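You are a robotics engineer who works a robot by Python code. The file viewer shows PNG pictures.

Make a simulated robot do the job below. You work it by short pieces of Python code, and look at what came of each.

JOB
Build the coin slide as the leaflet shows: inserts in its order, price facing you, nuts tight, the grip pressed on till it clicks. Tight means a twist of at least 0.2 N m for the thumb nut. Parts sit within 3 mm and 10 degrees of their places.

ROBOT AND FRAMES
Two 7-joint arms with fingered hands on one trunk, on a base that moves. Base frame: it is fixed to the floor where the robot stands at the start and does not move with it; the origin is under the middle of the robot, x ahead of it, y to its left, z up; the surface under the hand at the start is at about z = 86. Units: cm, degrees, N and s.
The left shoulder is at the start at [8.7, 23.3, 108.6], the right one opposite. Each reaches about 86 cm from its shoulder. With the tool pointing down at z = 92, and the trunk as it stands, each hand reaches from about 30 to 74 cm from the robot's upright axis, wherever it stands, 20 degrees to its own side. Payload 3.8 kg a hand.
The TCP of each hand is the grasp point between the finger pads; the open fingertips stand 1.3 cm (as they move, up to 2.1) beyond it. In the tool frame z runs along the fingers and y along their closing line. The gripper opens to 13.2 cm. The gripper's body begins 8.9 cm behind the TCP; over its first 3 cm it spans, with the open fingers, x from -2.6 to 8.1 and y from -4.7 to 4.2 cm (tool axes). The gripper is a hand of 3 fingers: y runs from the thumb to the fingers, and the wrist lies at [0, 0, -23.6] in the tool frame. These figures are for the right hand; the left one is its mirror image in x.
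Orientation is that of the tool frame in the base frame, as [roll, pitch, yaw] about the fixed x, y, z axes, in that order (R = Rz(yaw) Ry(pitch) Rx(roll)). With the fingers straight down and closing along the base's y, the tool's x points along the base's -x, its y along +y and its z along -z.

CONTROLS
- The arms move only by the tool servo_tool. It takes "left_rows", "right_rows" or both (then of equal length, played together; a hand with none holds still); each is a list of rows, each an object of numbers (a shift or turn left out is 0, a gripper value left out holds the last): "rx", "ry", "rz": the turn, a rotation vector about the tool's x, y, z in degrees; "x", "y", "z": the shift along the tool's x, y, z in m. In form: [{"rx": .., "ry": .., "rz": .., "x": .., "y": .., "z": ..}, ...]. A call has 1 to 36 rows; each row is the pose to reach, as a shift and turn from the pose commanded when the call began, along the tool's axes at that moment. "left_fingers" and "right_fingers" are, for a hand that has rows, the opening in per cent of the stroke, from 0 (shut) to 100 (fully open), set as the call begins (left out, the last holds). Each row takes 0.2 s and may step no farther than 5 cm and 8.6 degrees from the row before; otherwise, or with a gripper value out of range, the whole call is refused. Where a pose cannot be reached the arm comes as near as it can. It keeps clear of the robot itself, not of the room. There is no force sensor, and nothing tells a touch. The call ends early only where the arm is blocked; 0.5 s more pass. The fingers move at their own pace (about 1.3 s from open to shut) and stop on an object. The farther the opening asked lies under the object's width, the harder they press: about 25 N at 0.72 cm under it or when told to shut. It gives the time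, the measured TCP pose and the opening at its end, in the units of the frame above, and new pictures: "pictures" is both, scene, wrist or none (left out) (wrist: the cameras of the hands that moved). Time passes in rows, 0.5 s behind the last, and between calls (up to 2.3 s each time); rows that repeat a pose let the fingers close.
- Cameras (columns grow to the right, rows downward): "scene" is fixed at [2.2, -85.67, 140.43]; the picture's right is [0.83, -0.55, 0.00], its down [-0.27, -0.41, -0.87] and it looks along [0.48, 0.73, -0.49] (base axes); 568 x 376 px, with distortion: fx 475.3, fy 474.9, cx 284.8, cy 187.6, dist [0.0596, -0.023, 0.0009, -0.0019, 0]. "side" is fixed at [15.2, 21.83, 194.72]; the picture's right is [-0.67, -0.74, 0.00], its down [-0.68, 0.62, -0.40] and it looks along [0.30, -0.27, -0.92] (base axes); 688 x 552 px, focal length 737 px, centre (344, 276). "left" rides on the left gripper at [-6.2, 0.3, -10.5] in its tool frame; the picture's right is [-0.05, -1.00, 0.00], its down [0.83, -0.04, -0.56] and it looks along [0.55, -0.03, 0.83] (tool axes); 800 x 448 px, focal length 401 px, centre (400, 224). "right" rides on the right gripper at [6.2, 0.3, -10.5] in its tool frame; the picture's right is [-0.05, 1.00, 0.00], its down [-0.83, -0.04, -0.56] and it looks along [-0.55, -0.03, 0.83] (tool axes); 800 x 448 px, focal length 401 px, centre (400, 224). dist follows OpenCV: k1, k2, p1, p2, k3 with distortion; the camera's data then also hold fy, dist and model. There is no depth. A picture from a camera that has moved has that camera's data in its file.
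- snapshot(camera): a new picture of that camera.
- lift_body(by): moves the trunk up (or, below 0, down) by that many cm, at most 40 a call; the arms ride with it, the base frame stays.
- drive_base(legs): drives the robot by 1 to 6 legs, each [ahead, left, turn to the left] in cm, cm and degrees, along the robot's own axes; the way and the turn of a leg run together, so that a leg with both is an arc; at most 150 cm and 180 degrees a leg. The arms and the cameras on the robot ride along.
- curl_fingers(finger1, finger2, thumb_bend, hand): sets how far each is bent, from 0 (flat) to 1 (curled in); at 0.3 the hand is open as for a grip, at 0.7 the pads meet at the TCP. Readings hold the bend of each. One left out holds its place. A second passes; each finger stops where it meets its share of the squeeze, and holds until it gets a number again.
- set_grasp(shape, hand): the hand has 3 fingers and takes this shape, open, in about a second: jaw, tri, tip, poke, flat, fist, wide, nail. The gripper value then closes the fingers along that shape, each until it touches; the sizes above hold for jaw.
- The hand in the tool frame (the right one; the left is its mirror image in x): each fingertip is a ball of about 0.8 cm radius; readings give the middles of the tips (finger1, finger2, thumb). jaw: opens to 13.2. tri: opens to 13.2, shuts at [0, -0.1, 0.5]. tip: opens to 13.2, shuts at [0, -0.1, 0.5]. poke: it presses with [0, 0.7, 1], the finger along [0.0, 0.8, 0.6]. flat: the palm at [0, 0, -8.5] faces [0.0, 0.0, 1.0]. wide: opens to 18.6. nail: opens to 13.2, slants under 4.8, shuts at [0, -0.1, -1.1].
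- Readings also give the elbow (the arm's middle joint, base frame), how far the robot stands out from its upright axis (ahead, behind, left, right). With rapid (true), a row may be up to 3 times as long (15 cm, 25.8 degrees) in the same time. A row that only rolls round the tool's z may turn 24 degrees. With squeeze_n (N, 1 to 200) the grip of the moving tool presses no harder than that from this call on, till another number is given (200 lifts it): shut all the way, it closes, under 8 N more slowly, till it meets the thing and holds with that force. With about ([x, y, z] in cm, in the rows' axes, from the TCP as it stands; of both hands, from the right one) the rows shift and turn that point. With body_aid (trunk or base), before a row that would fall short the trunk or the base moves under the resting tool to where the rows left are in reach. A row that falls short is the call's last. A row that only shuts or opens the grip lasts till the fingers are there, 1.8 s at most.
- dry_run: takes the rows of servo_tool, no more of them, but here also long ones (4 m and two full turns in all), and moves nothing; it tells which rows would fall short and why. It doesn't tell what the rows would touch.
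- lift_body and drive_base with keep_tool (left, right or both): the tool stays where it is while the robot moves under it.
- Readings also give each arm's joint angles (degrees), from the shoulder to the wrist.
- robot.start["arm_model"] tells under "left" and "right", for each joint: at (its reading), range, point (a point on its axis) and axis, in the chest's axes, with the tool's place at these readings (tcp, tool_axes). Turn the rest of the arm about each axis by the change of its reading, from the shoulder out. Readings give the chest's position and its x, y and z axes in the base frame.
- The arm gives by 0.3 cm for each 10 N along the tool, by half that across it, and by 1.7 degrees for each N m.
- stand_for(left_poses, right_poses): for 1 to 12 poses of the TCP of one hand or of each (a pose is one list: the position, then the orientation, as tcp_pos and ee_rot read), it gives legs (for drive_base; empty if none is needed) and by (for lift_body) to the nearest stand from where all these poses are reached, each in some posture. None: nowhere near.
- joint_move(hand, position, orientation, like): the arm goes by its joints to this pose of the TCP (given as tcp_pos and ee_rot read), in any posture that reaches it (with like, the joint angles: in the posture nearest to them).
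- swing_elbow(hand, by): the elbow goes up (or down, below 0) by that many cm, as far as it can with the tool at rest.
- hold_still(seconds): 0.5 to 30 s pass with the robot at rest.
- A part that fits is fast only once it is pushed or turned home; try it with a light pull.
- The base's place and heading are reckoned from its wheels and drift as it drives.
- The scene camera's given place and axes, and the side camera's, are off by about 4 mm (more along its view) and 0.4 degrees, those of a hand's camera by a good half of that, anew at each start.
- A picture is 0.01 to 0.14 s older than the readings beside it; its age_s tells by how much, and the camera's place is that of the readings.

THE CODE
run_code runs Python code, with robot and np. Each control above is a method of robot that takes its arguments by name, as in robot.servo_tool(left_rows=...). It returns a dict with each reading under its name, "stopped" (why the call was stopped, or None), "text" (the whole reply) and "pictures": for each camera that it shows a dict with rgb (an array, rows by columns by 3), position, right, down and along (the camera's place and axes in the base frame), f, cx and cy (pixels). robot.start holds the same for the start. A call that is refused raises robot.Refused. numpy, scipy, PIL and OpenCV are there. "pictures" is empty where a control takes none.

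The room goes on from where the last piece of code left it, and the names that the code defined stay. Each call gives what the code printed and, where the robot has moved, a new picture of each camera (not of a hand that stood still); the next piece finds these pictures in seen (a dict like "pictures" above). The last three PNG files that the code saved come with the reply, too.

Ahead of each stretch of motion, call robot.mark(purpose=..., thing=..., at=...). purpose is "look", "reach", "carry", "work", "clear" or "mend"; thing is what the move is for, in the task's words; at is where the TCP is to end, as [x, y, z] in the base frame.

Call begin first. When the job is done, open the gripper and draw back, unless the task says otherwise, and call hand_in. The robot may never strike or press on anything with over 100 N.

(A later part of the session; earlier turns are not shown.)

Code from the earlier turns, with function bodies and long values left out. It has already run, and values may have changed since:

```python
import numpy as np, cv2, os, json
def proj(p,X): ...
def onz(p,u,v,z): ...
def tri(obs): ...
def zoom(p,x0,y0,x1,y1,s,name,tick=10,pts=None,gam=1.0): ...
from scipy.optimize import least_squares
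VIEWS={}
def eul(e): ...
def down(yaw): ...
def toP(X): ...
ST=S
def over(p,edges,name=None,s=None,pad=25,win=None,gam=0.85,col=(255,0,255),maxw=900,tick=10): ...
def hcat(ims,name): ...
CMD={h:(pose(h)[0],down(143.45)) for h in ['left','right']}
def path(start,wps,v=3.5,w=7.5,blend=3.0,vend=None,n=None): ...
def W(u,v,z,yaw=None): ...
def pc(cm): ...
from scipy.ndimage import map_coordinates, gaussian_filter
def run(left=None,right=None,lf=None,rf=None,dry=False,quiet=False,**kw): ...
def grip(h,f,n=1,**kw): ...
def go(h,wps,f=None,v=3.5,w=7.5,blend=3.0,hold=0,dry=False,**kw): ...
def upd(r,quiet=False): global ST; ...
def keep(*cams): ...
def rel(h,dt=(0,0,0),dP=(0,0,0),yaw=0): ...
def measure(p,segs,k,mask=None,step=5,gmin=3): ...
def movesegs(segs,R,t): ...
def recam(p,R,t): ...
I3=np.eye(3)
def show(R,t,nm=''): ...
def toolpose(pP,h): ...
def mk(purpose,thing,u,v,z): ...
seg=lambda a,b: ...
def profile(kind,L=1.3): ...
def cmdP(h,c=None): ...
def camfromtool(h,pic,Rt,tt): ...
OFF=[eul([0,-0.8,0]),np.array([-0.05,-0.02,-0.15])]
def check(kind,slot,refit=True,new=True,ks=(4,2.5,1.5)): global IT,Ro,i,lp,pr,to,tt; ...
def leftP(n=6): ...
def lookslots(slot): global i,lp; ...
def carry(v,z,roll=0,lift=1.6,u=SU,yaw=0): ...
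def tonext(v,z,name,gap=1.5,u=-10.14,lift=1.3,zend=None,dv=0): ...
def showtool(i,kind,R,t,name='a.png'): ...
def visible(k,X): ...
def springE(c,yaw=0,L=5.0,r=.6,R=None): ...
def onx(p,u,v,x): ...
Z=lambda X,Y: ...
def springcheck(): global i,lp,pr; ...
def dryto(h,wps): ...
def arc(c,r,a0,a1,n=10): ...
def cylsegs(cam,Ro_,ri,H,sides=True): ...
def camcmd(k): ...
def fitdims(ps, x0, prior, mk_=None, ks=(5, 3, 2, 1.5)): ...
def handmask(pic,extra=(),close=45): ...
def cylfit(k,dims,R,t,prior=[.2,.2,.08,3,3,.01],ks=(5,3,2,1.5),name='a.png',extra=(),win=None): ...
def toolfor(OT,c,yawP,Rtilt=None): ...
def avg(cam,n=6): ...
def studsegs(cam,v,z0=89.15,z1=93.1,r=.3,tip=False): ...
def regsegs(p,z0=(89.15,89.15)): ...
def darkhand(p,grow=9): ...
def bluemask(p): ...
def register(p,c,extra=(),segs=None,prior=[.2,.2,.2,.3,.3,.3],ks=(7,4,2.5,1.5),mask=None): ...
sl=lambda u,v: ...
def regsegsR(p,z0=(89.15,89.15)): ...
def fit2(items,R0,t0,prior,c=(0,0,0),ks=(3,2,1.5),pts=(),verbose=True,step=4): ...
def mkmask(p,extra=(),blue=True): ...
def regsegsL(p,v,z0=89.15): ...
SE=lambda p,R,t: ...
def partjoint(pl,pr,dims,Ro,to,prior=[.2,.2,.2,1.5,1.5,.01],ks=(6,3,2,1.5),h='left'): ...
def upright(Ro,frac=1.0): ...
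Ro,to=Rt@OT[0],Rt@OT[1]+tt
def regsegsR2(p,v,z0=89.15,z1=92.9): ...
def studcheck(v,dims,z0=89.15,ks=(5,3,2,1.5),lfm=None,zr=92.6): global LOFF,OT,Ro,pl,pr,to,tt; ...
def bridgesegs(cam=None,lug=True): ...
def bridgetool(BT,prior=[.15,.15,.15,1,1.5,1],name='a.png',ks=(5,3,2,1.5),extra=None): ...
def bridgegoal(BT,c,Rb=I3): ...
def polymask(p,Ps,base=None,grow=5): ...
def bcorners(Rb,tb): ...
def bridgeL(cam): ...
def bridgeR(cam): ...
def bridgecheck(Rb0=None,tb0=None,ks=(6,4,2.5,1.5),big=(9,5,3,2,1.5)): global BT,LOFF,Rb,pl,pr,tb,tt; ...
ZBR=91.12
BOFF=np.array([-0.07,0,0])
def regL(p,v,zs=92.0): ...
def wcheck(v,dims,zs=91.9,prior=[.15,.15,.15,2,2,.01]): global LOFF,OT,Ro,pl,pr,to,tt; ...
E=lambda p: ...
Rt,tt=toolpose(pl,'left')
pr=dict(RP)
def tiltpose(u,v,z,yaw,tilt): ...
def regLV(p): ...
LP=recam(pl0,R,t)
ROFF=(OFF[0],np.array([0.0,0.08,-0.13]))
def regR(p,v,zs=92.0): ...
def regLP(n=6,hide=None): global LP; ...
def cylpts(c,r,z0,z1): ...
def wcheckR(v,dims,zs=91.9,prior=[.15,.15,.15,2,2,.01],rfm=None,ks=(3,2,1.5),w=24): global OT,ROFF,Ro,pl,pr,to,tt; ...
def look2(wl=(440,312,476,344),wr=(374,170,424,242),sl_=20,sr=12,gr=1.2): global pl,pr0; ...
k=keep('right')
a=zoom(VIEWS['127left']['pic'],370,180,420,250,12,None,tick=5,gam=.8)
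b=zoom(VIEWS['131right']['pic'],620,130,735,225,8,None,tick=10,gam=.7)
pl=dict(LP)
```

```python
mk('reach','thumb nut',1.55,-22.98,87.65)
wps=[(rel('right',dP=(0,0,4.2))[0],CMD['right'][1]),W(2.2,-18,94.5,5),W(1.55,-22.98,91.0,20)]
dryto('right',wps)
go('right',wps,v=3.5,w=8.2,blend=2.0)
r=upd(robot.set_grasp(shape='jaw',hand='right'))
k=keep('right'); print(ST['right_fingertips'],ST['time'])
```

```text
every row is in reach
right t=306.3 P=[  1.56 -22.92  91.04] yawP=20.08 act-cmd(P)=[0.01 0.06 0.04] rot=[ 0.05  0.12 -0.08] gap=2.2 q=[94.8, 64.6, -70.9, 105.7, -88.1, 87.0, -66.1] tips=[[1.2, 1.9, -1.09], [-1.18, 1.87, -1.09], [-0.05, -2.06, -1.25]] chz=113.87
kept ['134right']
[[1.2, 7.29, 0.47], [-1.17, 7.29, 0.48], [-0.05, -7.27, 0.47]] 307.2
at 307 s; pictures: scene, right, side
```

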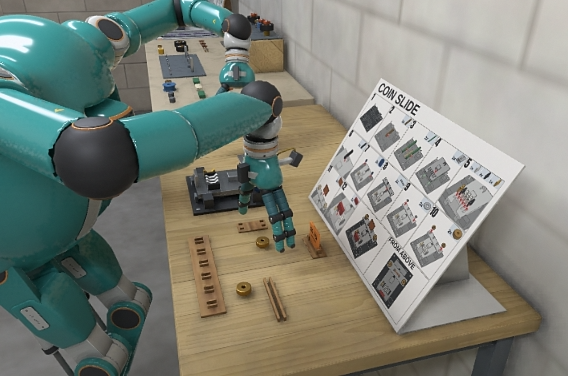

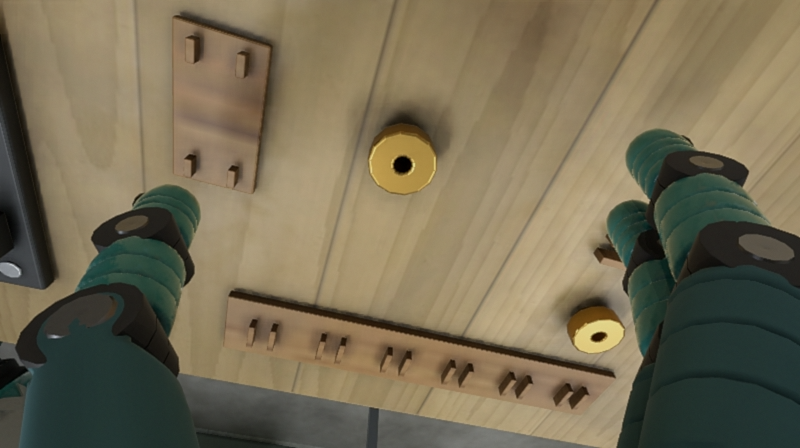

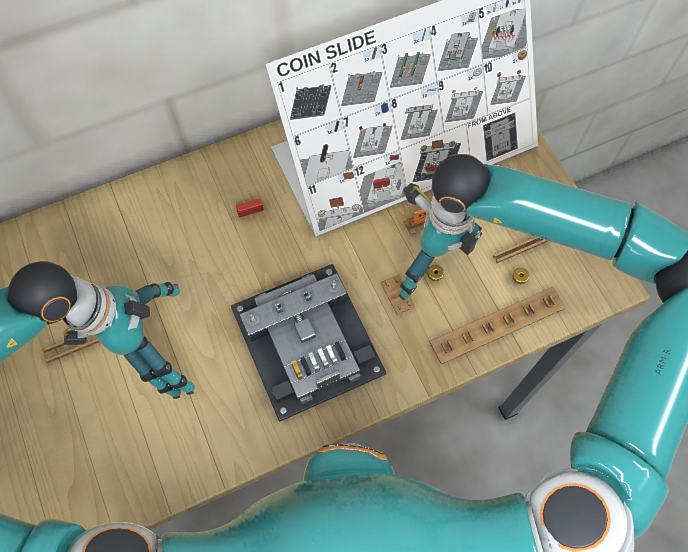

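```python
ps=[]
for kk in ('134right','131right','128right'):
    Rc,tc=cmdP('right',VIEWS[kk]['cmd']); ps.append(camfromtool('right',VIEWS[kk]['pic'],OFF[0]@Rc,tc+np.array([0.0,0.05,-0.12])))
ps[0]['rgb']=avg('right',4)['rgb']
pl=dict(LP); pl['rgb']=avg('left',12)['rgb']
print(tri([(ps[0],402.6,164.6),(ps[1],682.2,187.5),(pl,444.3,318.2)]))
print(onz(ps[0],402.6,164.6,87.33),onz(ps[0],597.3,336.7,87.33))
a=zoom(ps[0],360,110,450,205,8,None,tick=5,gam=.8); b=zoom(ps[0],560,295,635,360,10,None,tick=5,gam=.8)
hcat([a,b],'a.png')
zoom(pl,398,322,434,350,24,'b.png',tick=2)
```

```text
(array([  1.49, -22.98,  87.44]), [array([-1.1,  1.1]), array([1.8, 0.2]), array([ 0.6, -0.4])])
[  1.5  -23.02  87.33] [ -4.59 -35.07  87.33]
at 307 s; pictures: a.png, b.png
```

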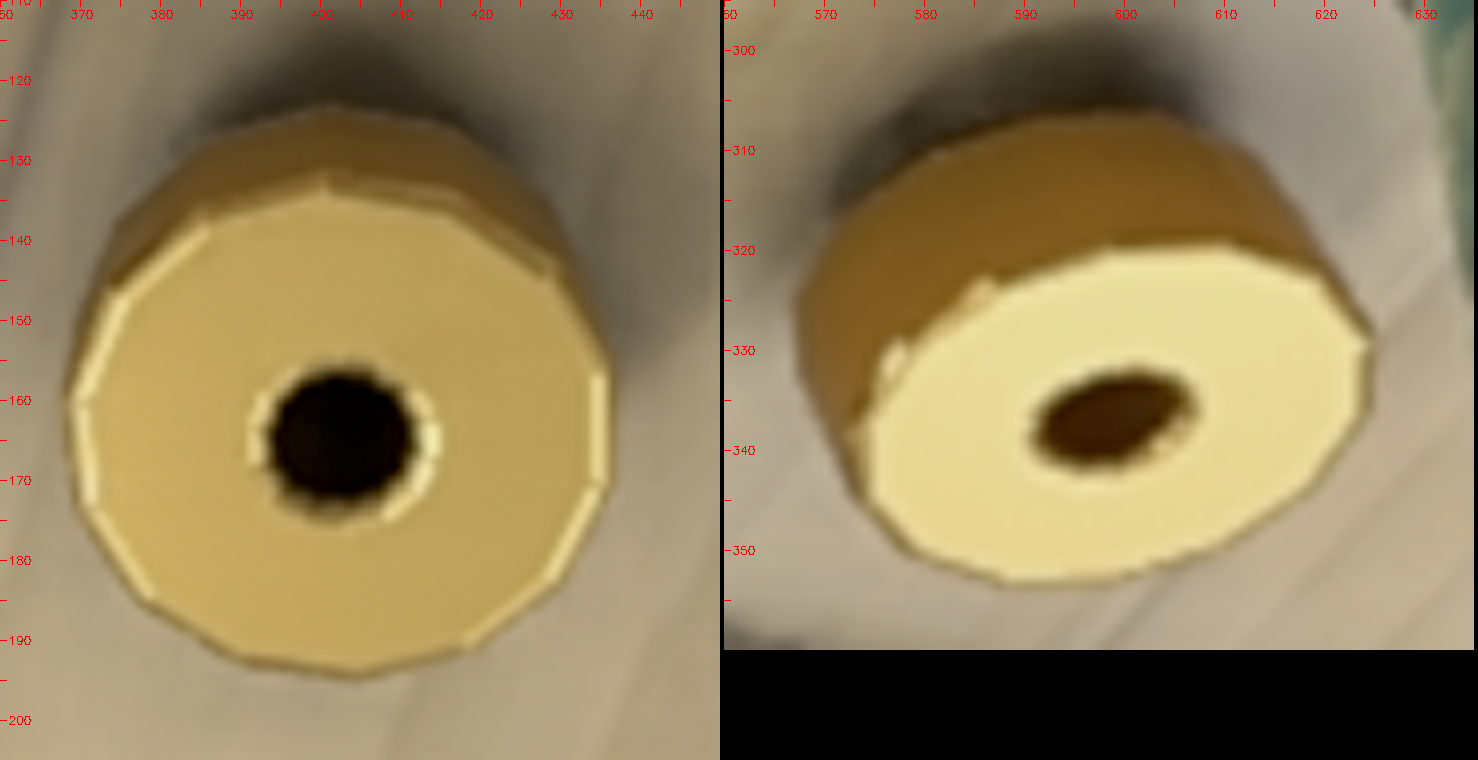

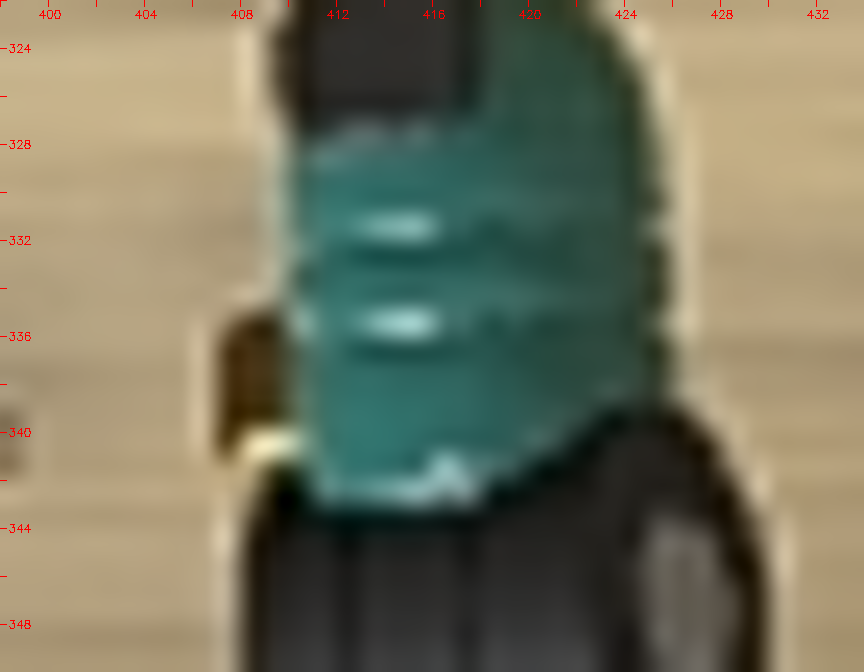

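```python
ND=(1.27,0.28,0.95)
R0=down(20); c=np.array([1.50,-23.01,0])-R0@np.array([0,0.25,0])-np.array([0,0.05,0])
go('right',[W(c[0],c[1],89.6,20),W(c[0],c[1],87.72,20)],f=pc(3.6),v=0.8,blend=0.5)
k=keep('right'); print(ST['right_fingertips'])
R,t=cylfit(k,ND,eul([180,0,0]),np.array([0,0.25,1.15]),prior=[.3,.3,.2,1,1,.01],win=[310,130,500,290],name='a.png')
```

```text
right t=309.1 P=[  1.49 -22.68  87.61] yawP=19.94 act-cmd(P)=[ 0.08  0.15 -0.11] rot=[-0.    0.09  0.06] gap=3.89 q=[92.8, 63.6, -73.6, 105.7, -90.8, 83.5, -65.5] tips=[[1.2, 2.45, 0.52], [-1.23, 2.44, 0.52], [0.01, -3.15, 0.47]] chz=113.86
kept ['135right']
[[1.2, 2.45, 0.52], [-1.23, 2.44, 0.52], [0.01, -3.15, 0.47]]
fit [-0.11  0.06 -0.19 -1.3  -1.84 -0.  ] sd [0.02 0.01 0.04 0.65 0.52 0.01] n 70 med 0.67 
fit [ 0.03  0.01  0.06 -0.13 -0.58  0.  ] sd [0.03 0.01 0.05 0.71 0.6  0.01] n 47 med 0.31 
in tool t [-0.04  0.2   1.28] rpy [178.57   2.42  -0.03]
a.png win [310, 130, 500, 290] s 6
at 309 s; pictures: scene, right, side, a.png
```

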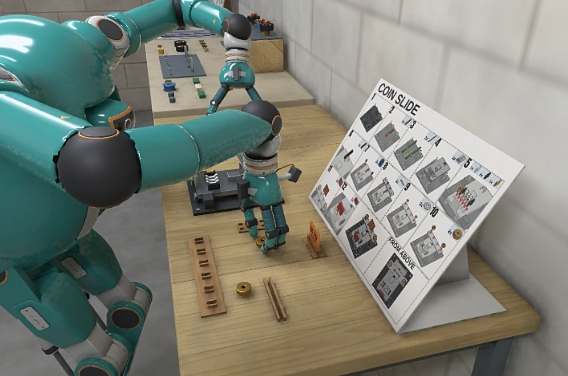

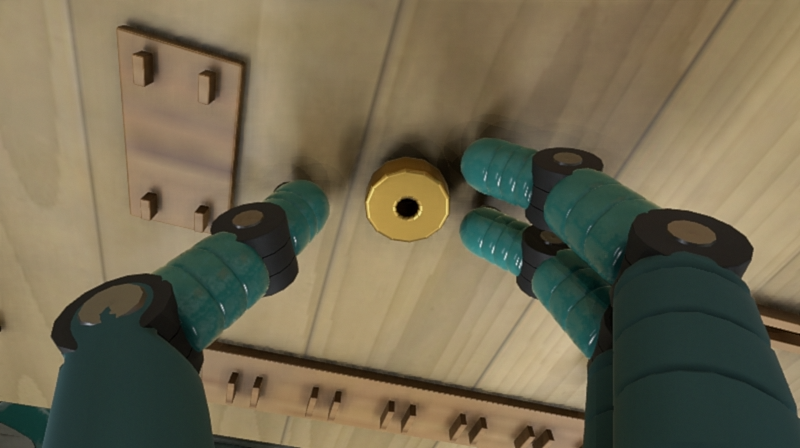

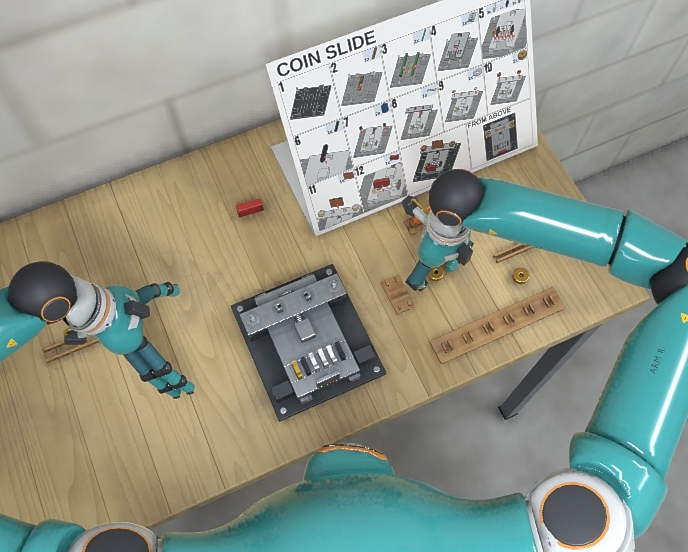

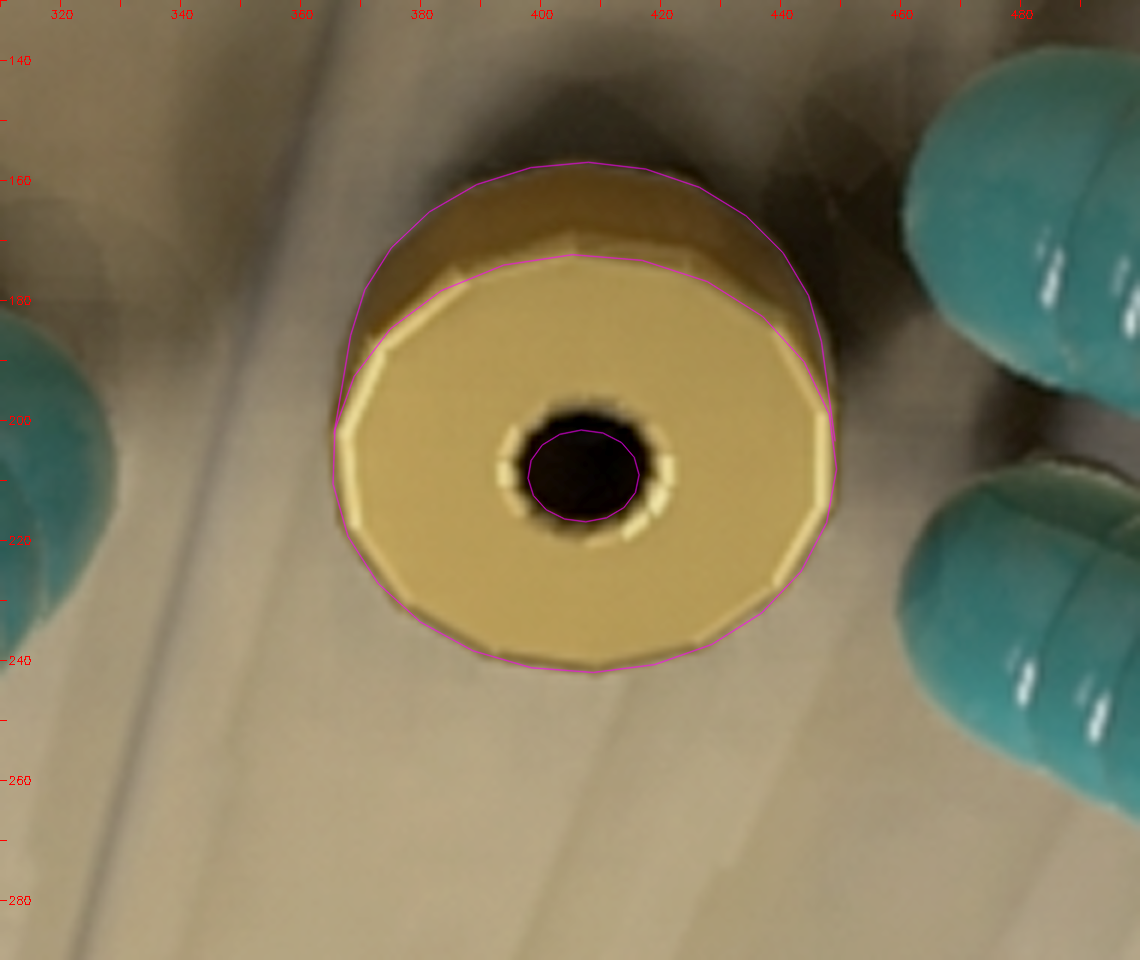

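```python
grip('right',0,n=6,squeeze_n=12)
print(ST['right_fingertips']); k=keep('right')
R,t=cylfit(k,(1.27,0.35,0.95),eul([180,0,0]),np.array([0,0.25,1.25]),prior=[.3,.3,.2,3,3,.01],win=[330,140,480,270],name='a.png')
```

```text
right t=311.4 P=[  1.5  -22.69  87.62] yawP=19.94 act-cmd(P)=[ 0.09  0.14 -0.1 ] rot=[-0.01  0.11  0.06] gap=1.94 q=[92.8, 63.7, -73.6, 105.8, -90.8, 83.5, -65.5] tips=[[1.18, 1.4, 0.35], [-1.21, 1.48, 0.49], [0.01, -1.78, 0.26]] chz=113.86
[[1.18, 1.4, 0.35], [-1.21, 1.48, 0.49], [0.01, -1.78, 0.26]]
kept ['136right']
fit [-0.14  0.11 -0.12  2.94  1.65  0.  ] sd [0.03 0.01 0.05 1.29 0.78 0.01] n 41 med 0.58 
fit [ 0.03  0.02  0.05  0.84 -0.07  0.  ] sd [0.03 0.01 0.06 1.33 0.84 0.01] n 40 med 0.34 
in tool t [-0.13  0.06  1.31] rpy [-176.22   -1.58   -0.04]
a.png win [330, 140, 480, 270] s 6
at 311 s; pictures: scene, right, side, a.png
```

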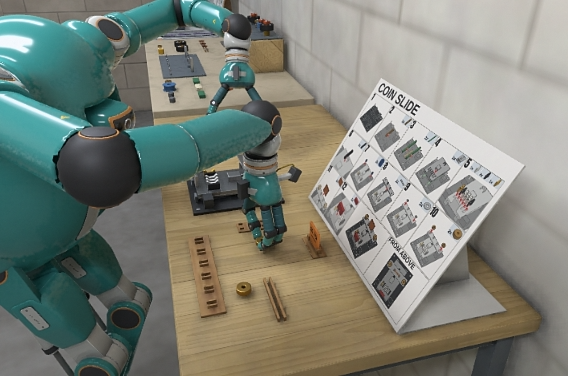

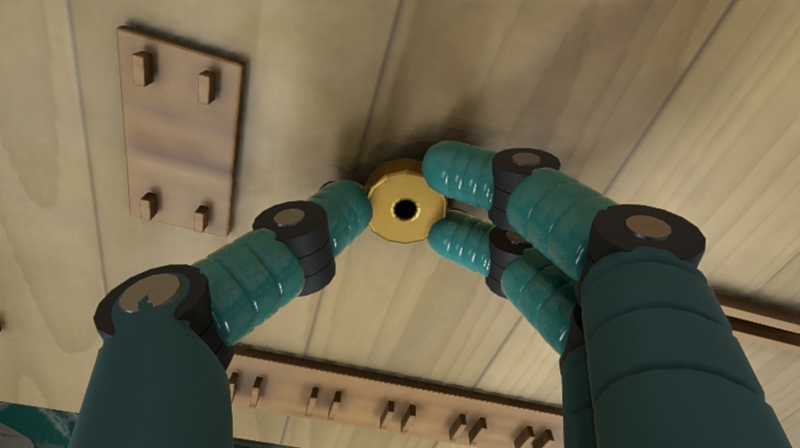

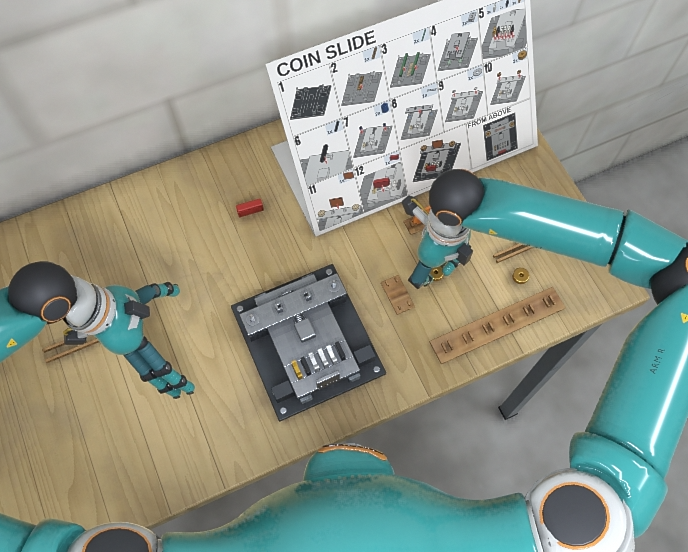

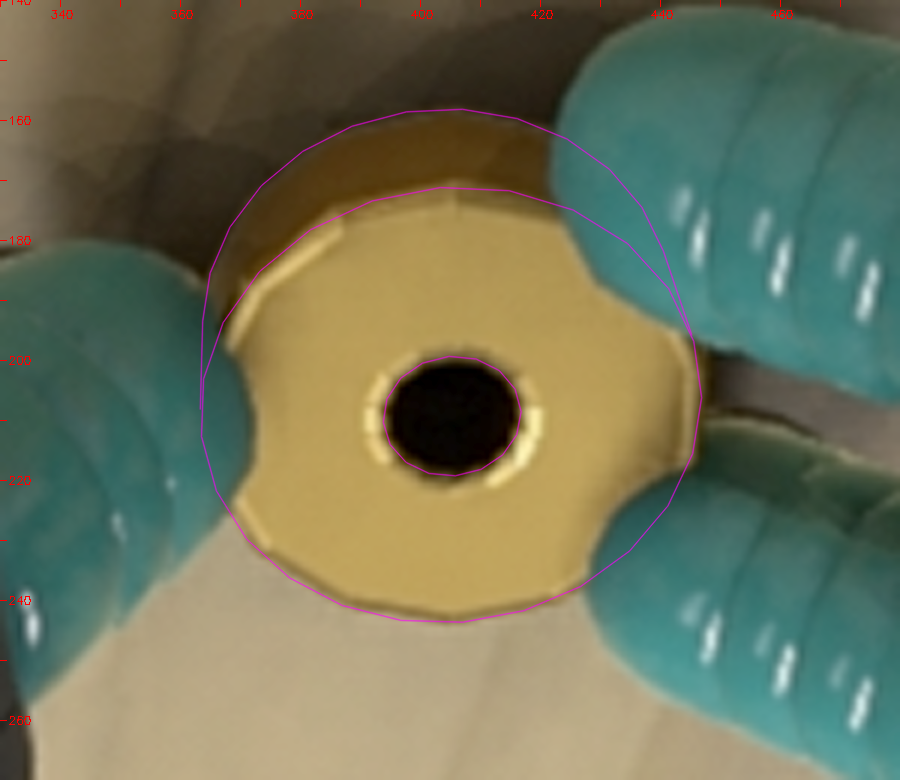

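```python
mk('carry','thumb nut',4.5,-6.6,95.2)
go('right',[rel('right',dP=(0,0,3.5))],v=0.9)
print(ST['right_fingertips']); k=keep('right')
ND=(1.27,0.35,0.92)
R,t=cylfit(k,ND,eul([180,0,0]),np.array([-0.05,0.13,1.25]),prior=[.3,.3,.2,3,3,.01],win=[330,140,480,270],name='a.png')
print(np.abs(VIEWS[k]['pic']['rgb'][195:225,390:420].astype(float)-VIEWS['136right']['pic']['rgb'][195:225,390:420]).mean())
```

```text
right t=312.9 P=[  1.46 -22.73  91.21] yawP=20.01 act-cmd(P)=[ 0.05  0.09 -0.01] rot=[-0.02  0.18 -0.01] gap=1.94 q=[95.6, 64.9, -71.5, 106.1, -87.5, 86.8, -65.7] tips=[[1.18, 1.4, 0.35], [-1.21, 1.48, 0.49], [0.01, -1.78, 0.26]] chz=113.86
[[1.18, 1.4, 0.35], [-1.21, 1.48, 0.49], [0.01, -1.78, 0.26]]
kept ['137right']
fit [-0.06  0.01  0.03  1.12 -1.76  0.  ] sd [0.03 0.01 0.05 0.93 0.67 0.01] n 48 med 0.24 
fit [ 0.01  0.01  0.03 -0.2  -0.95  0.  ] sd [0.04 0.01 0.06 1.18 0.76 0.01] n 38 med 0.27 
in tool t [-0.05  0.1   1.18] rpy [-179.08    2.7     0.03]
a.png win [330, 140, 480, 270] s 6
11.453703703703704
at 313 s; pictures: scene, right, side, a.png
```

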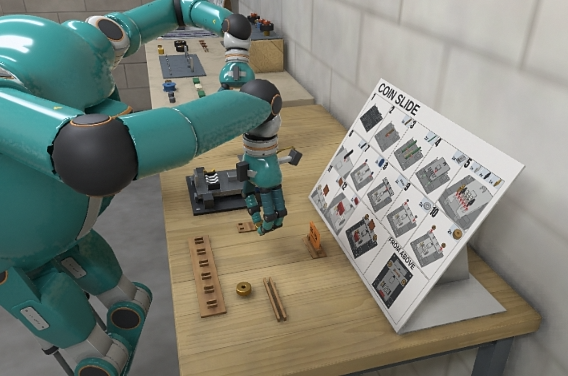

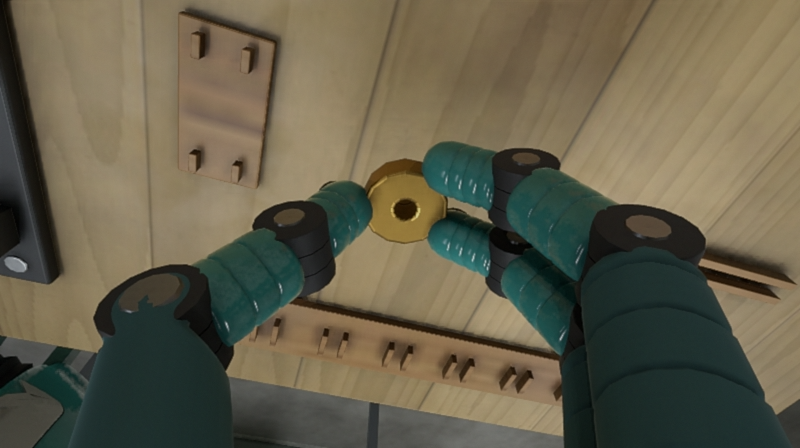

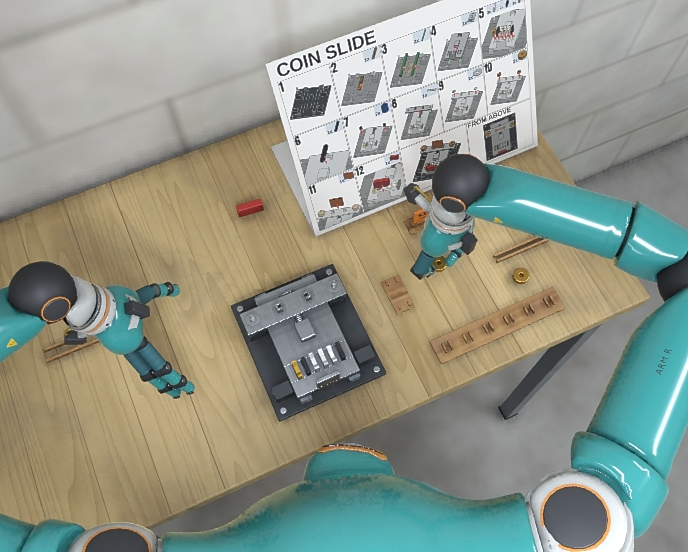

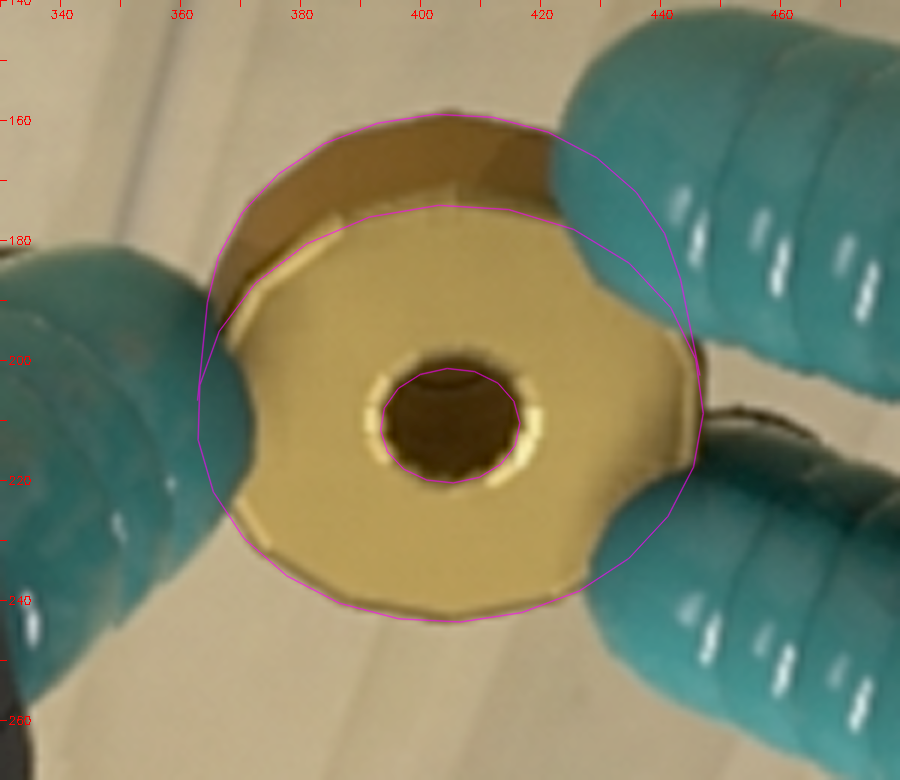

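```python
OT=(eul([180,0,0]),np.array([-0.04,0.11,1.68]))   # origin: bottom of the boss
tgt=toolfor(OT,(4.5-0.08,-6.6-0.06,93.75+0.12),95); print(toP(tgt[0]))
wps=[W(2.0,-20,96,40),(tgt[0]+np.array([0,0,1.0]),tgt[1]),tgt]
dryto('right',wps)
go('right',wps,v=3.0,w=8.2,blend=2.5,hold=1)
k=keep('right','left')
look2(wl=(430,305,490,365),wr=(340,110,470,260),sl_=12,sr=5,gr=.8)
```

```text
[ 4.31 -6.63 95.55]
every row is in reach
right t=315.7 P=[ 4.47 -6.55 95.49] yawP=94.86 act-cmd(P)=[ 0.16  0.08 -0.06] rot=[-0.27  0.    0.14] gap=1.94 q=[105.3, 41.4, -69.7, 98.6, -86.3, 93.4, -123.0] tips=[[1.18, 1.4, 0.35], [-1.22, 1.49, 0.37], [0.01, -1.78, 0.26]] chz=113.96
kept ['138right', '138left']
at 316 s; pictures: scene, right, side, a.png
```

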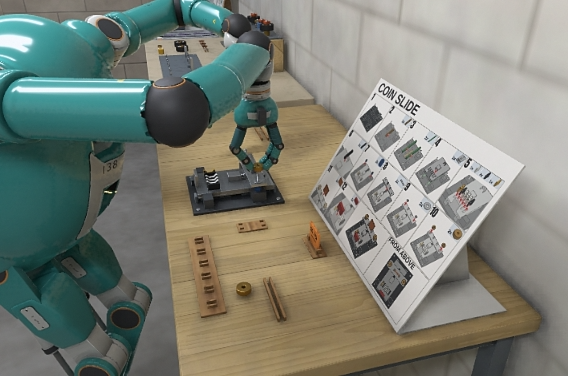

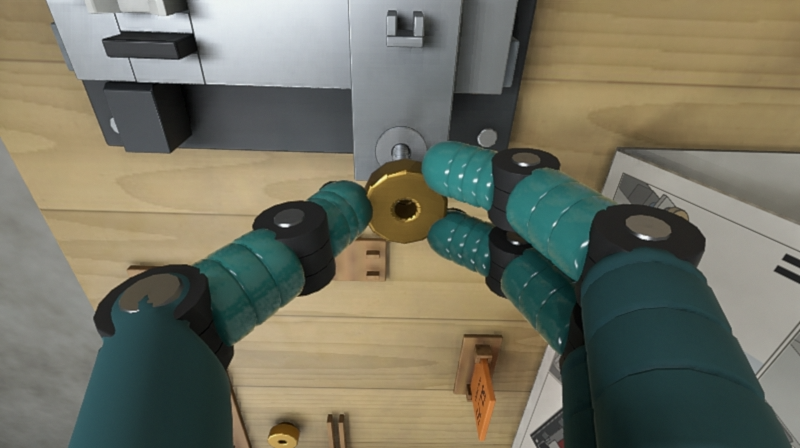

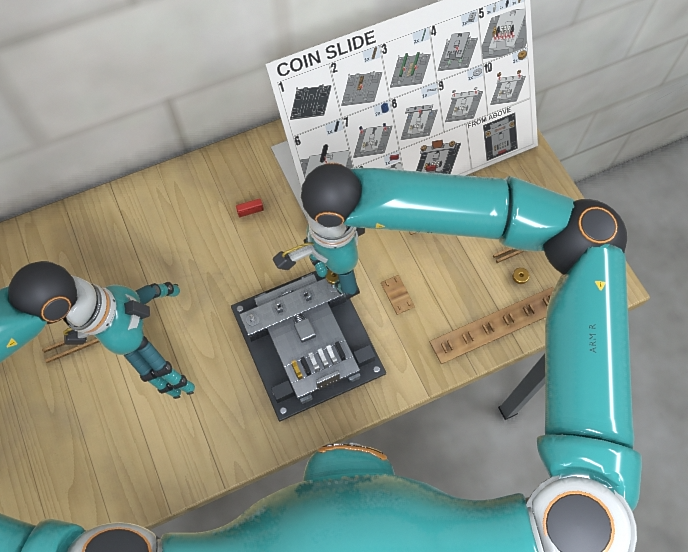

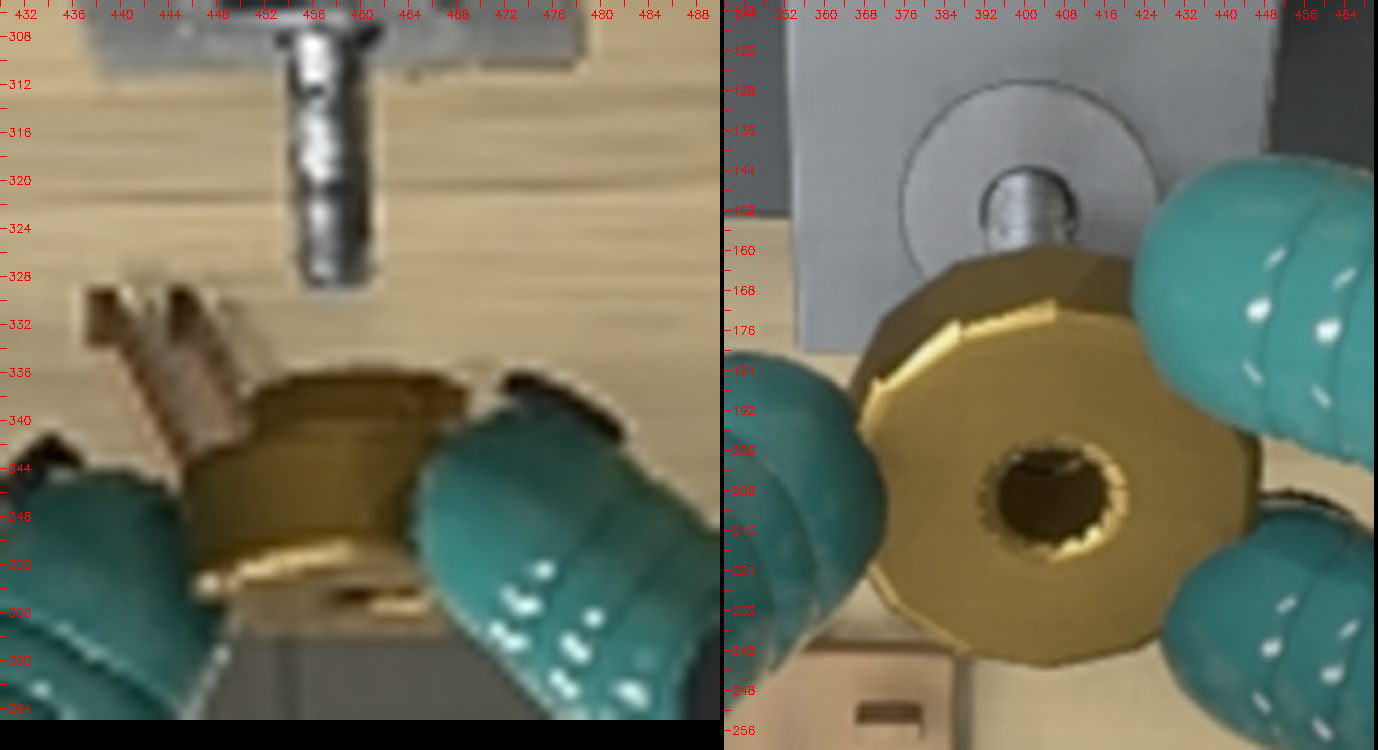

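```python
NB,NH,NT=0.76,0.5,1.42
def nutsegs(cam,low=False):
    a=np.degrees(np.arctan2(cam[1],cam[0])); S=[]
    S+=arc((0,0,NT-.05),1.26,a+90,a+270,14)+arc((0,0,NH),1.26,a-80,a+80,12)
    for s in(-1,1):
        e=np.array([np.cos(np.radians(a+s*88)),np.sin(np.radians(a+s*88)),0]); S.append(seg(e*1.26+[0,0,NH],e*1.26+[0,0,NT-.1]))
        if low: S+=[seg(e*NB+[0,0,0.03],e*NB+[0,0,NH-.2])]*2
    if low: S+=arc((0,0,0),NB,a-75,a+75,8)*2
    else: S+=arc((0,0,NT-.04),.36,0,360,12)
    return S
def shiftcam(p,segs,mask,ks=(3,2,1.5)):
    q=dict(p)
    for k in ks:
        ok,e,n,X=measure(q,segs,k,mask,step=1); r=((e[ok]-proj(q,X[ok]))*n[ok]).sum(1)
        d=least_squares(lambda d:np.r_[n[ok]@d-r,d*.3],[0,0],loss='soft_l1',f_scale=.5).x; q['cx']=q['cx']+d[0]; q['cy']=q['cy']+d[1]
    print('shift',q['cx']-p['cx'],q['cy']-p['cy']); return q
def regR95(p,v):
    z=ZBR; a,b=2.74+BOFF[0],6.26+BOFF[0]; S=[seg((a,-7.95,z),(a,7.95,z)),seg((b,-7.95,z),(b,7.95,z)),seg((a,-7.95,z),(b,-7.95,z))]
    S+=arc((4.5,v,91.26),.97,0,360,24)+studsegs(p['position'],v,91.3,92.0)*4
    S+=[seg((6.5,-8.6,86.82),(9.3,-8.6,86.82)),seg((-5,-8.6,86.82),(2.0,-8.6,86.82)),seg((9.8,8.3,86.82),(9.8,-8,86.82)),seg(sl(8.5,-5),sl(6.6,-5)),seg(sl(2,-5),sl(-8.5,-5))]
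    return S
def goldmask(p):
    g=gaussian_filter(p['rgb'].astype(float),(.7,.7,0)); return (g[...,2]<0.5*g[...,0])
def nutcheck(v,prior=[.15,.15,.15,2,2,.01],reg=regR95,tipvis=True):
    global pl,pr,Ro,to,tt,ROFF,OT
    Rc,tc=cmdP('right'); pr0=camfromtool('right',avg('right',4),ROFF[0]@Rc,tc+ROFF[1])
    c0=ROFF[0]@Rc@OT[1]+tc+ROFF[1]; hide=cylpts(c0,1.3,c0[2]+NH,c0[2]+NT)
    R,t=fit2([(pr0,reg(pr0,v),polymask(pr0,hide,mkmask(pr0),3),1.0)],I3,np.zeros(3),[.12,.12,.06,.15,.15,.15],c=(4.5,v,91),ks=(4,3,2,1.5),step=3); pr=recam(pr0,R,t)
    pl=dict(LP); pl['rgb']=avg('left',10)['rgb']
    pl=shiftcam(pl,studsegs(pl['position'],v,91.7,92.9 if tipvis else 92.5,tip=tipvis)+([] if tipvis else [seg((5.2,-7.95,ZBR),(6.1,-7.95,ZBR))]),mkmask(pl,blue=False))
    Rt,tt=toolpose(pr,'right'); Ro=Rt@OT[0]; to=Rt@OT[1]+tt
    Ro,to=fit2([(pr,lambda c:nutsegs(c),handmask(pr,close=5),1.0),(pl,lambda c:nutsegs(c,True),handmask(pl,close=3),0.7)],Ro,to,prior,c=(0,0,1),ks=(3,2,1.5),step=2)
    print('nut bottom',to,'axis',np.degrees(Ro[:2,2])); ROFF=(Rt@Rc.T,tt-tc); print('tool-cmd',ROFF[1]); OT=(Rt.T@Ro,Rt.T@(to-tt)); show(*OT,'in tool')
    E=lambda p,l:movesegs(nutsegs(Ro.T@(p['position']-to),l),Ro,to); c=proj(pl,to)[0].astype(int); w=26 if v<0 else 40
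    hcat([over(pl,studsegs(pl['position'],v,91.2,tip=True)+E(pl,True),win=[c[0]-w,c[1]-w-6,c[0]+w,c[1]+w],s=int(320/w),gam=.7),over(pr,reg(pr,v)+E(pr,False),win=[340,110,470,255],s=5,gam=.8)],'a.png')
ROFF=(OFF[0],np.array([0.1,0.07,-0.1]))
nutcheck(-6.6)
```

```text
fit2 [ 0.    0.22  0.28 -0.49 -0.17 -0.05] sd [0.01 0.01 0.03 0.12 0.1  0.05] n [189] med 0.37
shift -1.0466834106292708 -0.9345433696295515
fit2 [-0.   -0.01  0.05  2.13  0.36 -0.  ] sd [0.01 0.01 0.02 0.87 0.64 0.01] n [88, 18] med 0.36
nut bottom [ 4.52 -6.85 93.54] axis [1.46 0.05]
tool-cmd [ 0.11 -0.19 -0.38]
in tool t [-0.05  0.08  1.63] rpy [-177.87   -0.36   -0.01]
at 316 s; pictures: a.png
```

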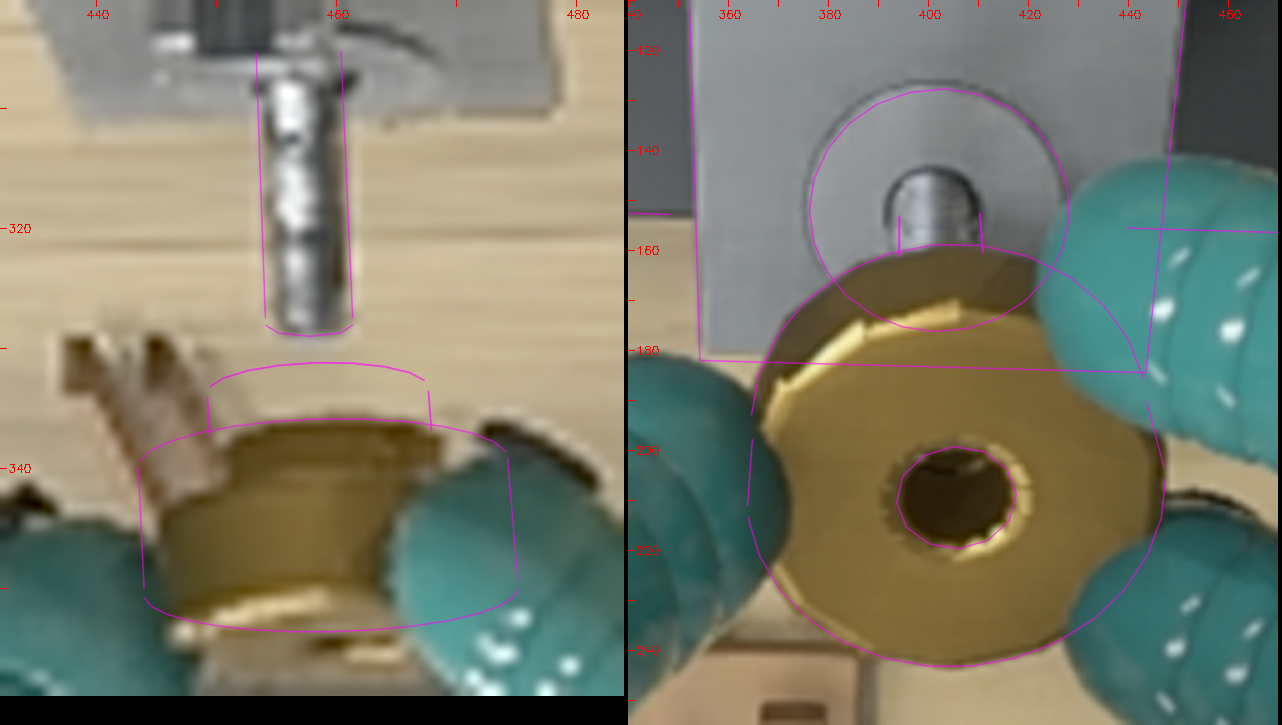

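```python
def nutcheck(v,prior=[.15,.15,.15,2,2,.01],reg=regR95,tipvis=True):
    global pl,pr,Ro,to,tt,ROFF,OT
    Rc,tc=cmdP('right'); pr0=camfromtool('right',avg('right',4),ROFF[0]@Rc,tc+ROFF[1])
    c0=ROFF[0]@Rc@OT[1]+tc+ROFF[1]; hide=cylpts(c0,1.3,c0[2]+NH,c0[2]+NT)
    R,t=fit2([(pr0,reg(pr0,v),polymask(pr0,hide,mkmask(pr0),3),1.0)],I3,np.zeros(3),[.12,.12,.003,.02,.02,.1],c=(4.5,v,91),ks=(3,2,1.5),step=3); pr=recam(pr0,R,t)
    pl=dict(LP); pl['rgb']=avg('left',10)['rgb']
    pl=shiftcam(pl,studsegs(pl['position'],v,91.7,92.9 if tipvis else 92.5,tip=tipvis)+([] if tipvis else [seg((5.2,-7.95,ZBR),(6.1,-7.95,ZBR))]),mkmask(pl,blue=False))
    Rt,tt=toolpose(pr,'right'); Ro=Rt@OT[0]; to=Rt@OT[1]+tt
    Ro,to=fit2([(pr,lambda c:nutsegs(c),handmask(pr,close=5),1.0),(pl,lambda c:nutsegs(c,True),handmask(pl,close=3),0.7)],Ro,to,prior,c=(0,0,1),ks=(3,2,1.5),step=2)
    print('nut bottom',to,'axis',np.degrees(Ro[:2,2])); ROFF=(Rt@Rc.T,tt-tc); print('tool-cmd',ROFF[1]); OT=(Rt.T@Ro,Rt.T@(to-tt)); show(*OT,'in tool')
    E=lambda p,l:movesegs(nutsegs(Ro.T@(p['position']-to),l),Ro,to); c=proj(pl,to)[0].astype(int); w=26 if v<0 else 40
    hcat([over(pl,studsegs(pl['position'],v,91.2,tip=True)+E(pl,True),win=[c[0]-w,c[1]-w-6,c[0]+w,c[1]+w],s=int(320/w),gam=.7),over(pr,reg(pr,v)+E(pr,False),win=[340,110,470,255],s=5,gam=.8)],'a.png')
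ROFF=(I3,np.array([0.1,0.03,-0.06])); OT=(eul([180,0,0]),np.array([-0.04,0.11,1.64]))
nutcheck(-6.6)
```

```text
fit2 [-0.03  0.08  0.   -0.   -0.01  0.05] sd [0.01 0.01 0.   0.02 0.02 0.04] n [151] med 0.33
shift -1.0412541038142535 -0.9350440146037329
fit2 [ 0.04 -0.01  0.09  2.42 -0.18  0.  ] sd [0.01 0.01 0.01 0.9  0.58 0.01] n [88, 27] med 0.35
nut bottom [ 4.52 -6.67 93.94] axis [2.44 0.03]
tool-cmd [ 0.13 -0.05 -0.06]
in tool t [0.01 0.08 1.55] rpy [-177.58    0.18    0.  ]
at 316 s; pictures: a.png
```

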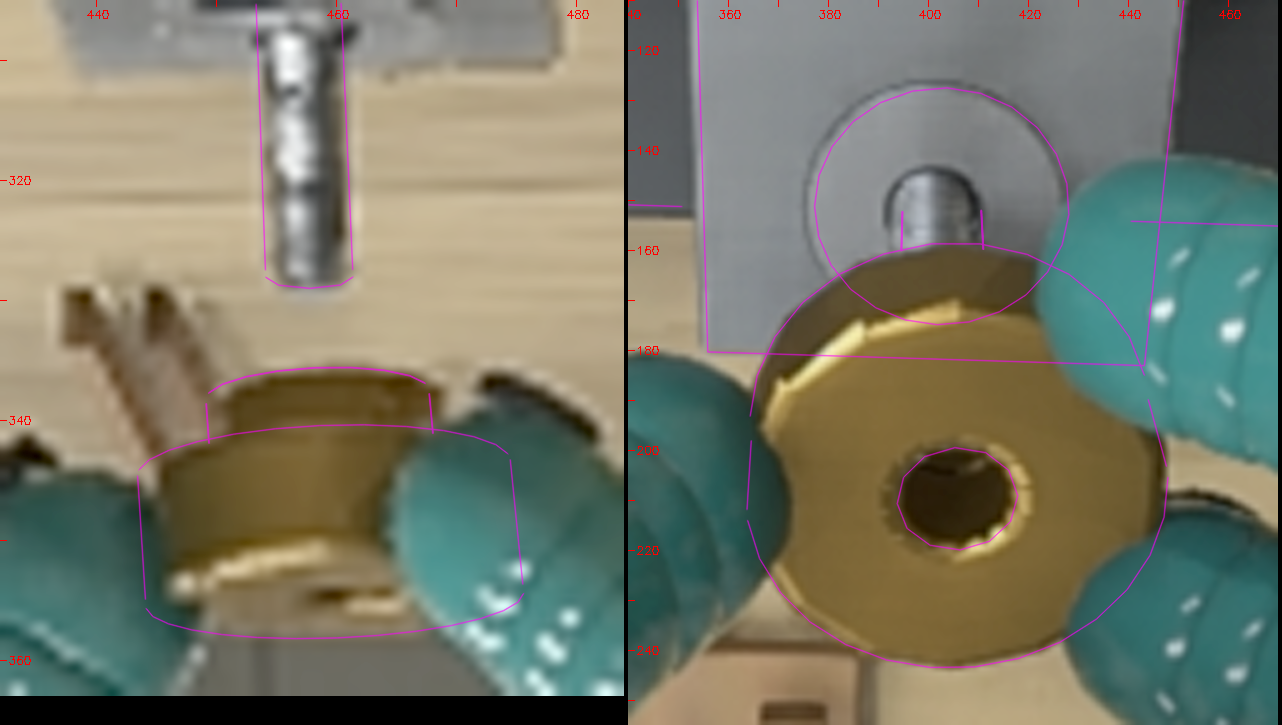

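```python
go('right',[rel('right',dP=(-0.11,0.06,-0.72))],v=0.6,hold=1)
OT=(eul([180,0,0]),np.array([0.01,0.12,1.56]))
nutcheck(-6.6,prior=[.15,.15,.1,.5,.5,.01],tipvis=False)
look2(wl=(436,305,480,353),wr=(370,125,440,230),sl_=15,sr=7,gr=.8); import shutil; shutil.copy('a.png','b.png')
```

```text
right t=316.6 P=[ 4.27 -6.41 94.74] yawP=94.78 act-cmd(P)=[ 0.07  0.16 -0.09] rot=[-0.2  -0.05  0.22] gap=1.94 q=[104.6, 41.2, -70.1, 99.2, -87.0, 92.7, -122.4] tips=[[1.18, 1.4, 0.35], [-1.22, 1.49, 0.37], [0.01, -1.78, 0.26]] chz=113.96
fit2 [ 0.02 -0.1   0.   -0.   -0.    0.11] sd [0.01 0.01 0.   0.02 0.02 0.04] n [132] med 0.27
shift -0.7702834803033056 1.4234042847324986
fit2 [-0.09  0.01 -0.13  0.29  0.27  0.  ] sd [0.01 0.01 0.02 0.46 0.41 0.01] n [75, 26] med 0.52
nut bottom [ 4.42 -6.59 93.07] axis [0.28 0.29]
tool-cmd [ 0.11  0.05 -0.06]
in tool t [-0.09  0.11  1.69] rpy [-179.71   -0.27   -0.  ]
at 317 s; pictures: scene, right, side, a.png, b.png
```

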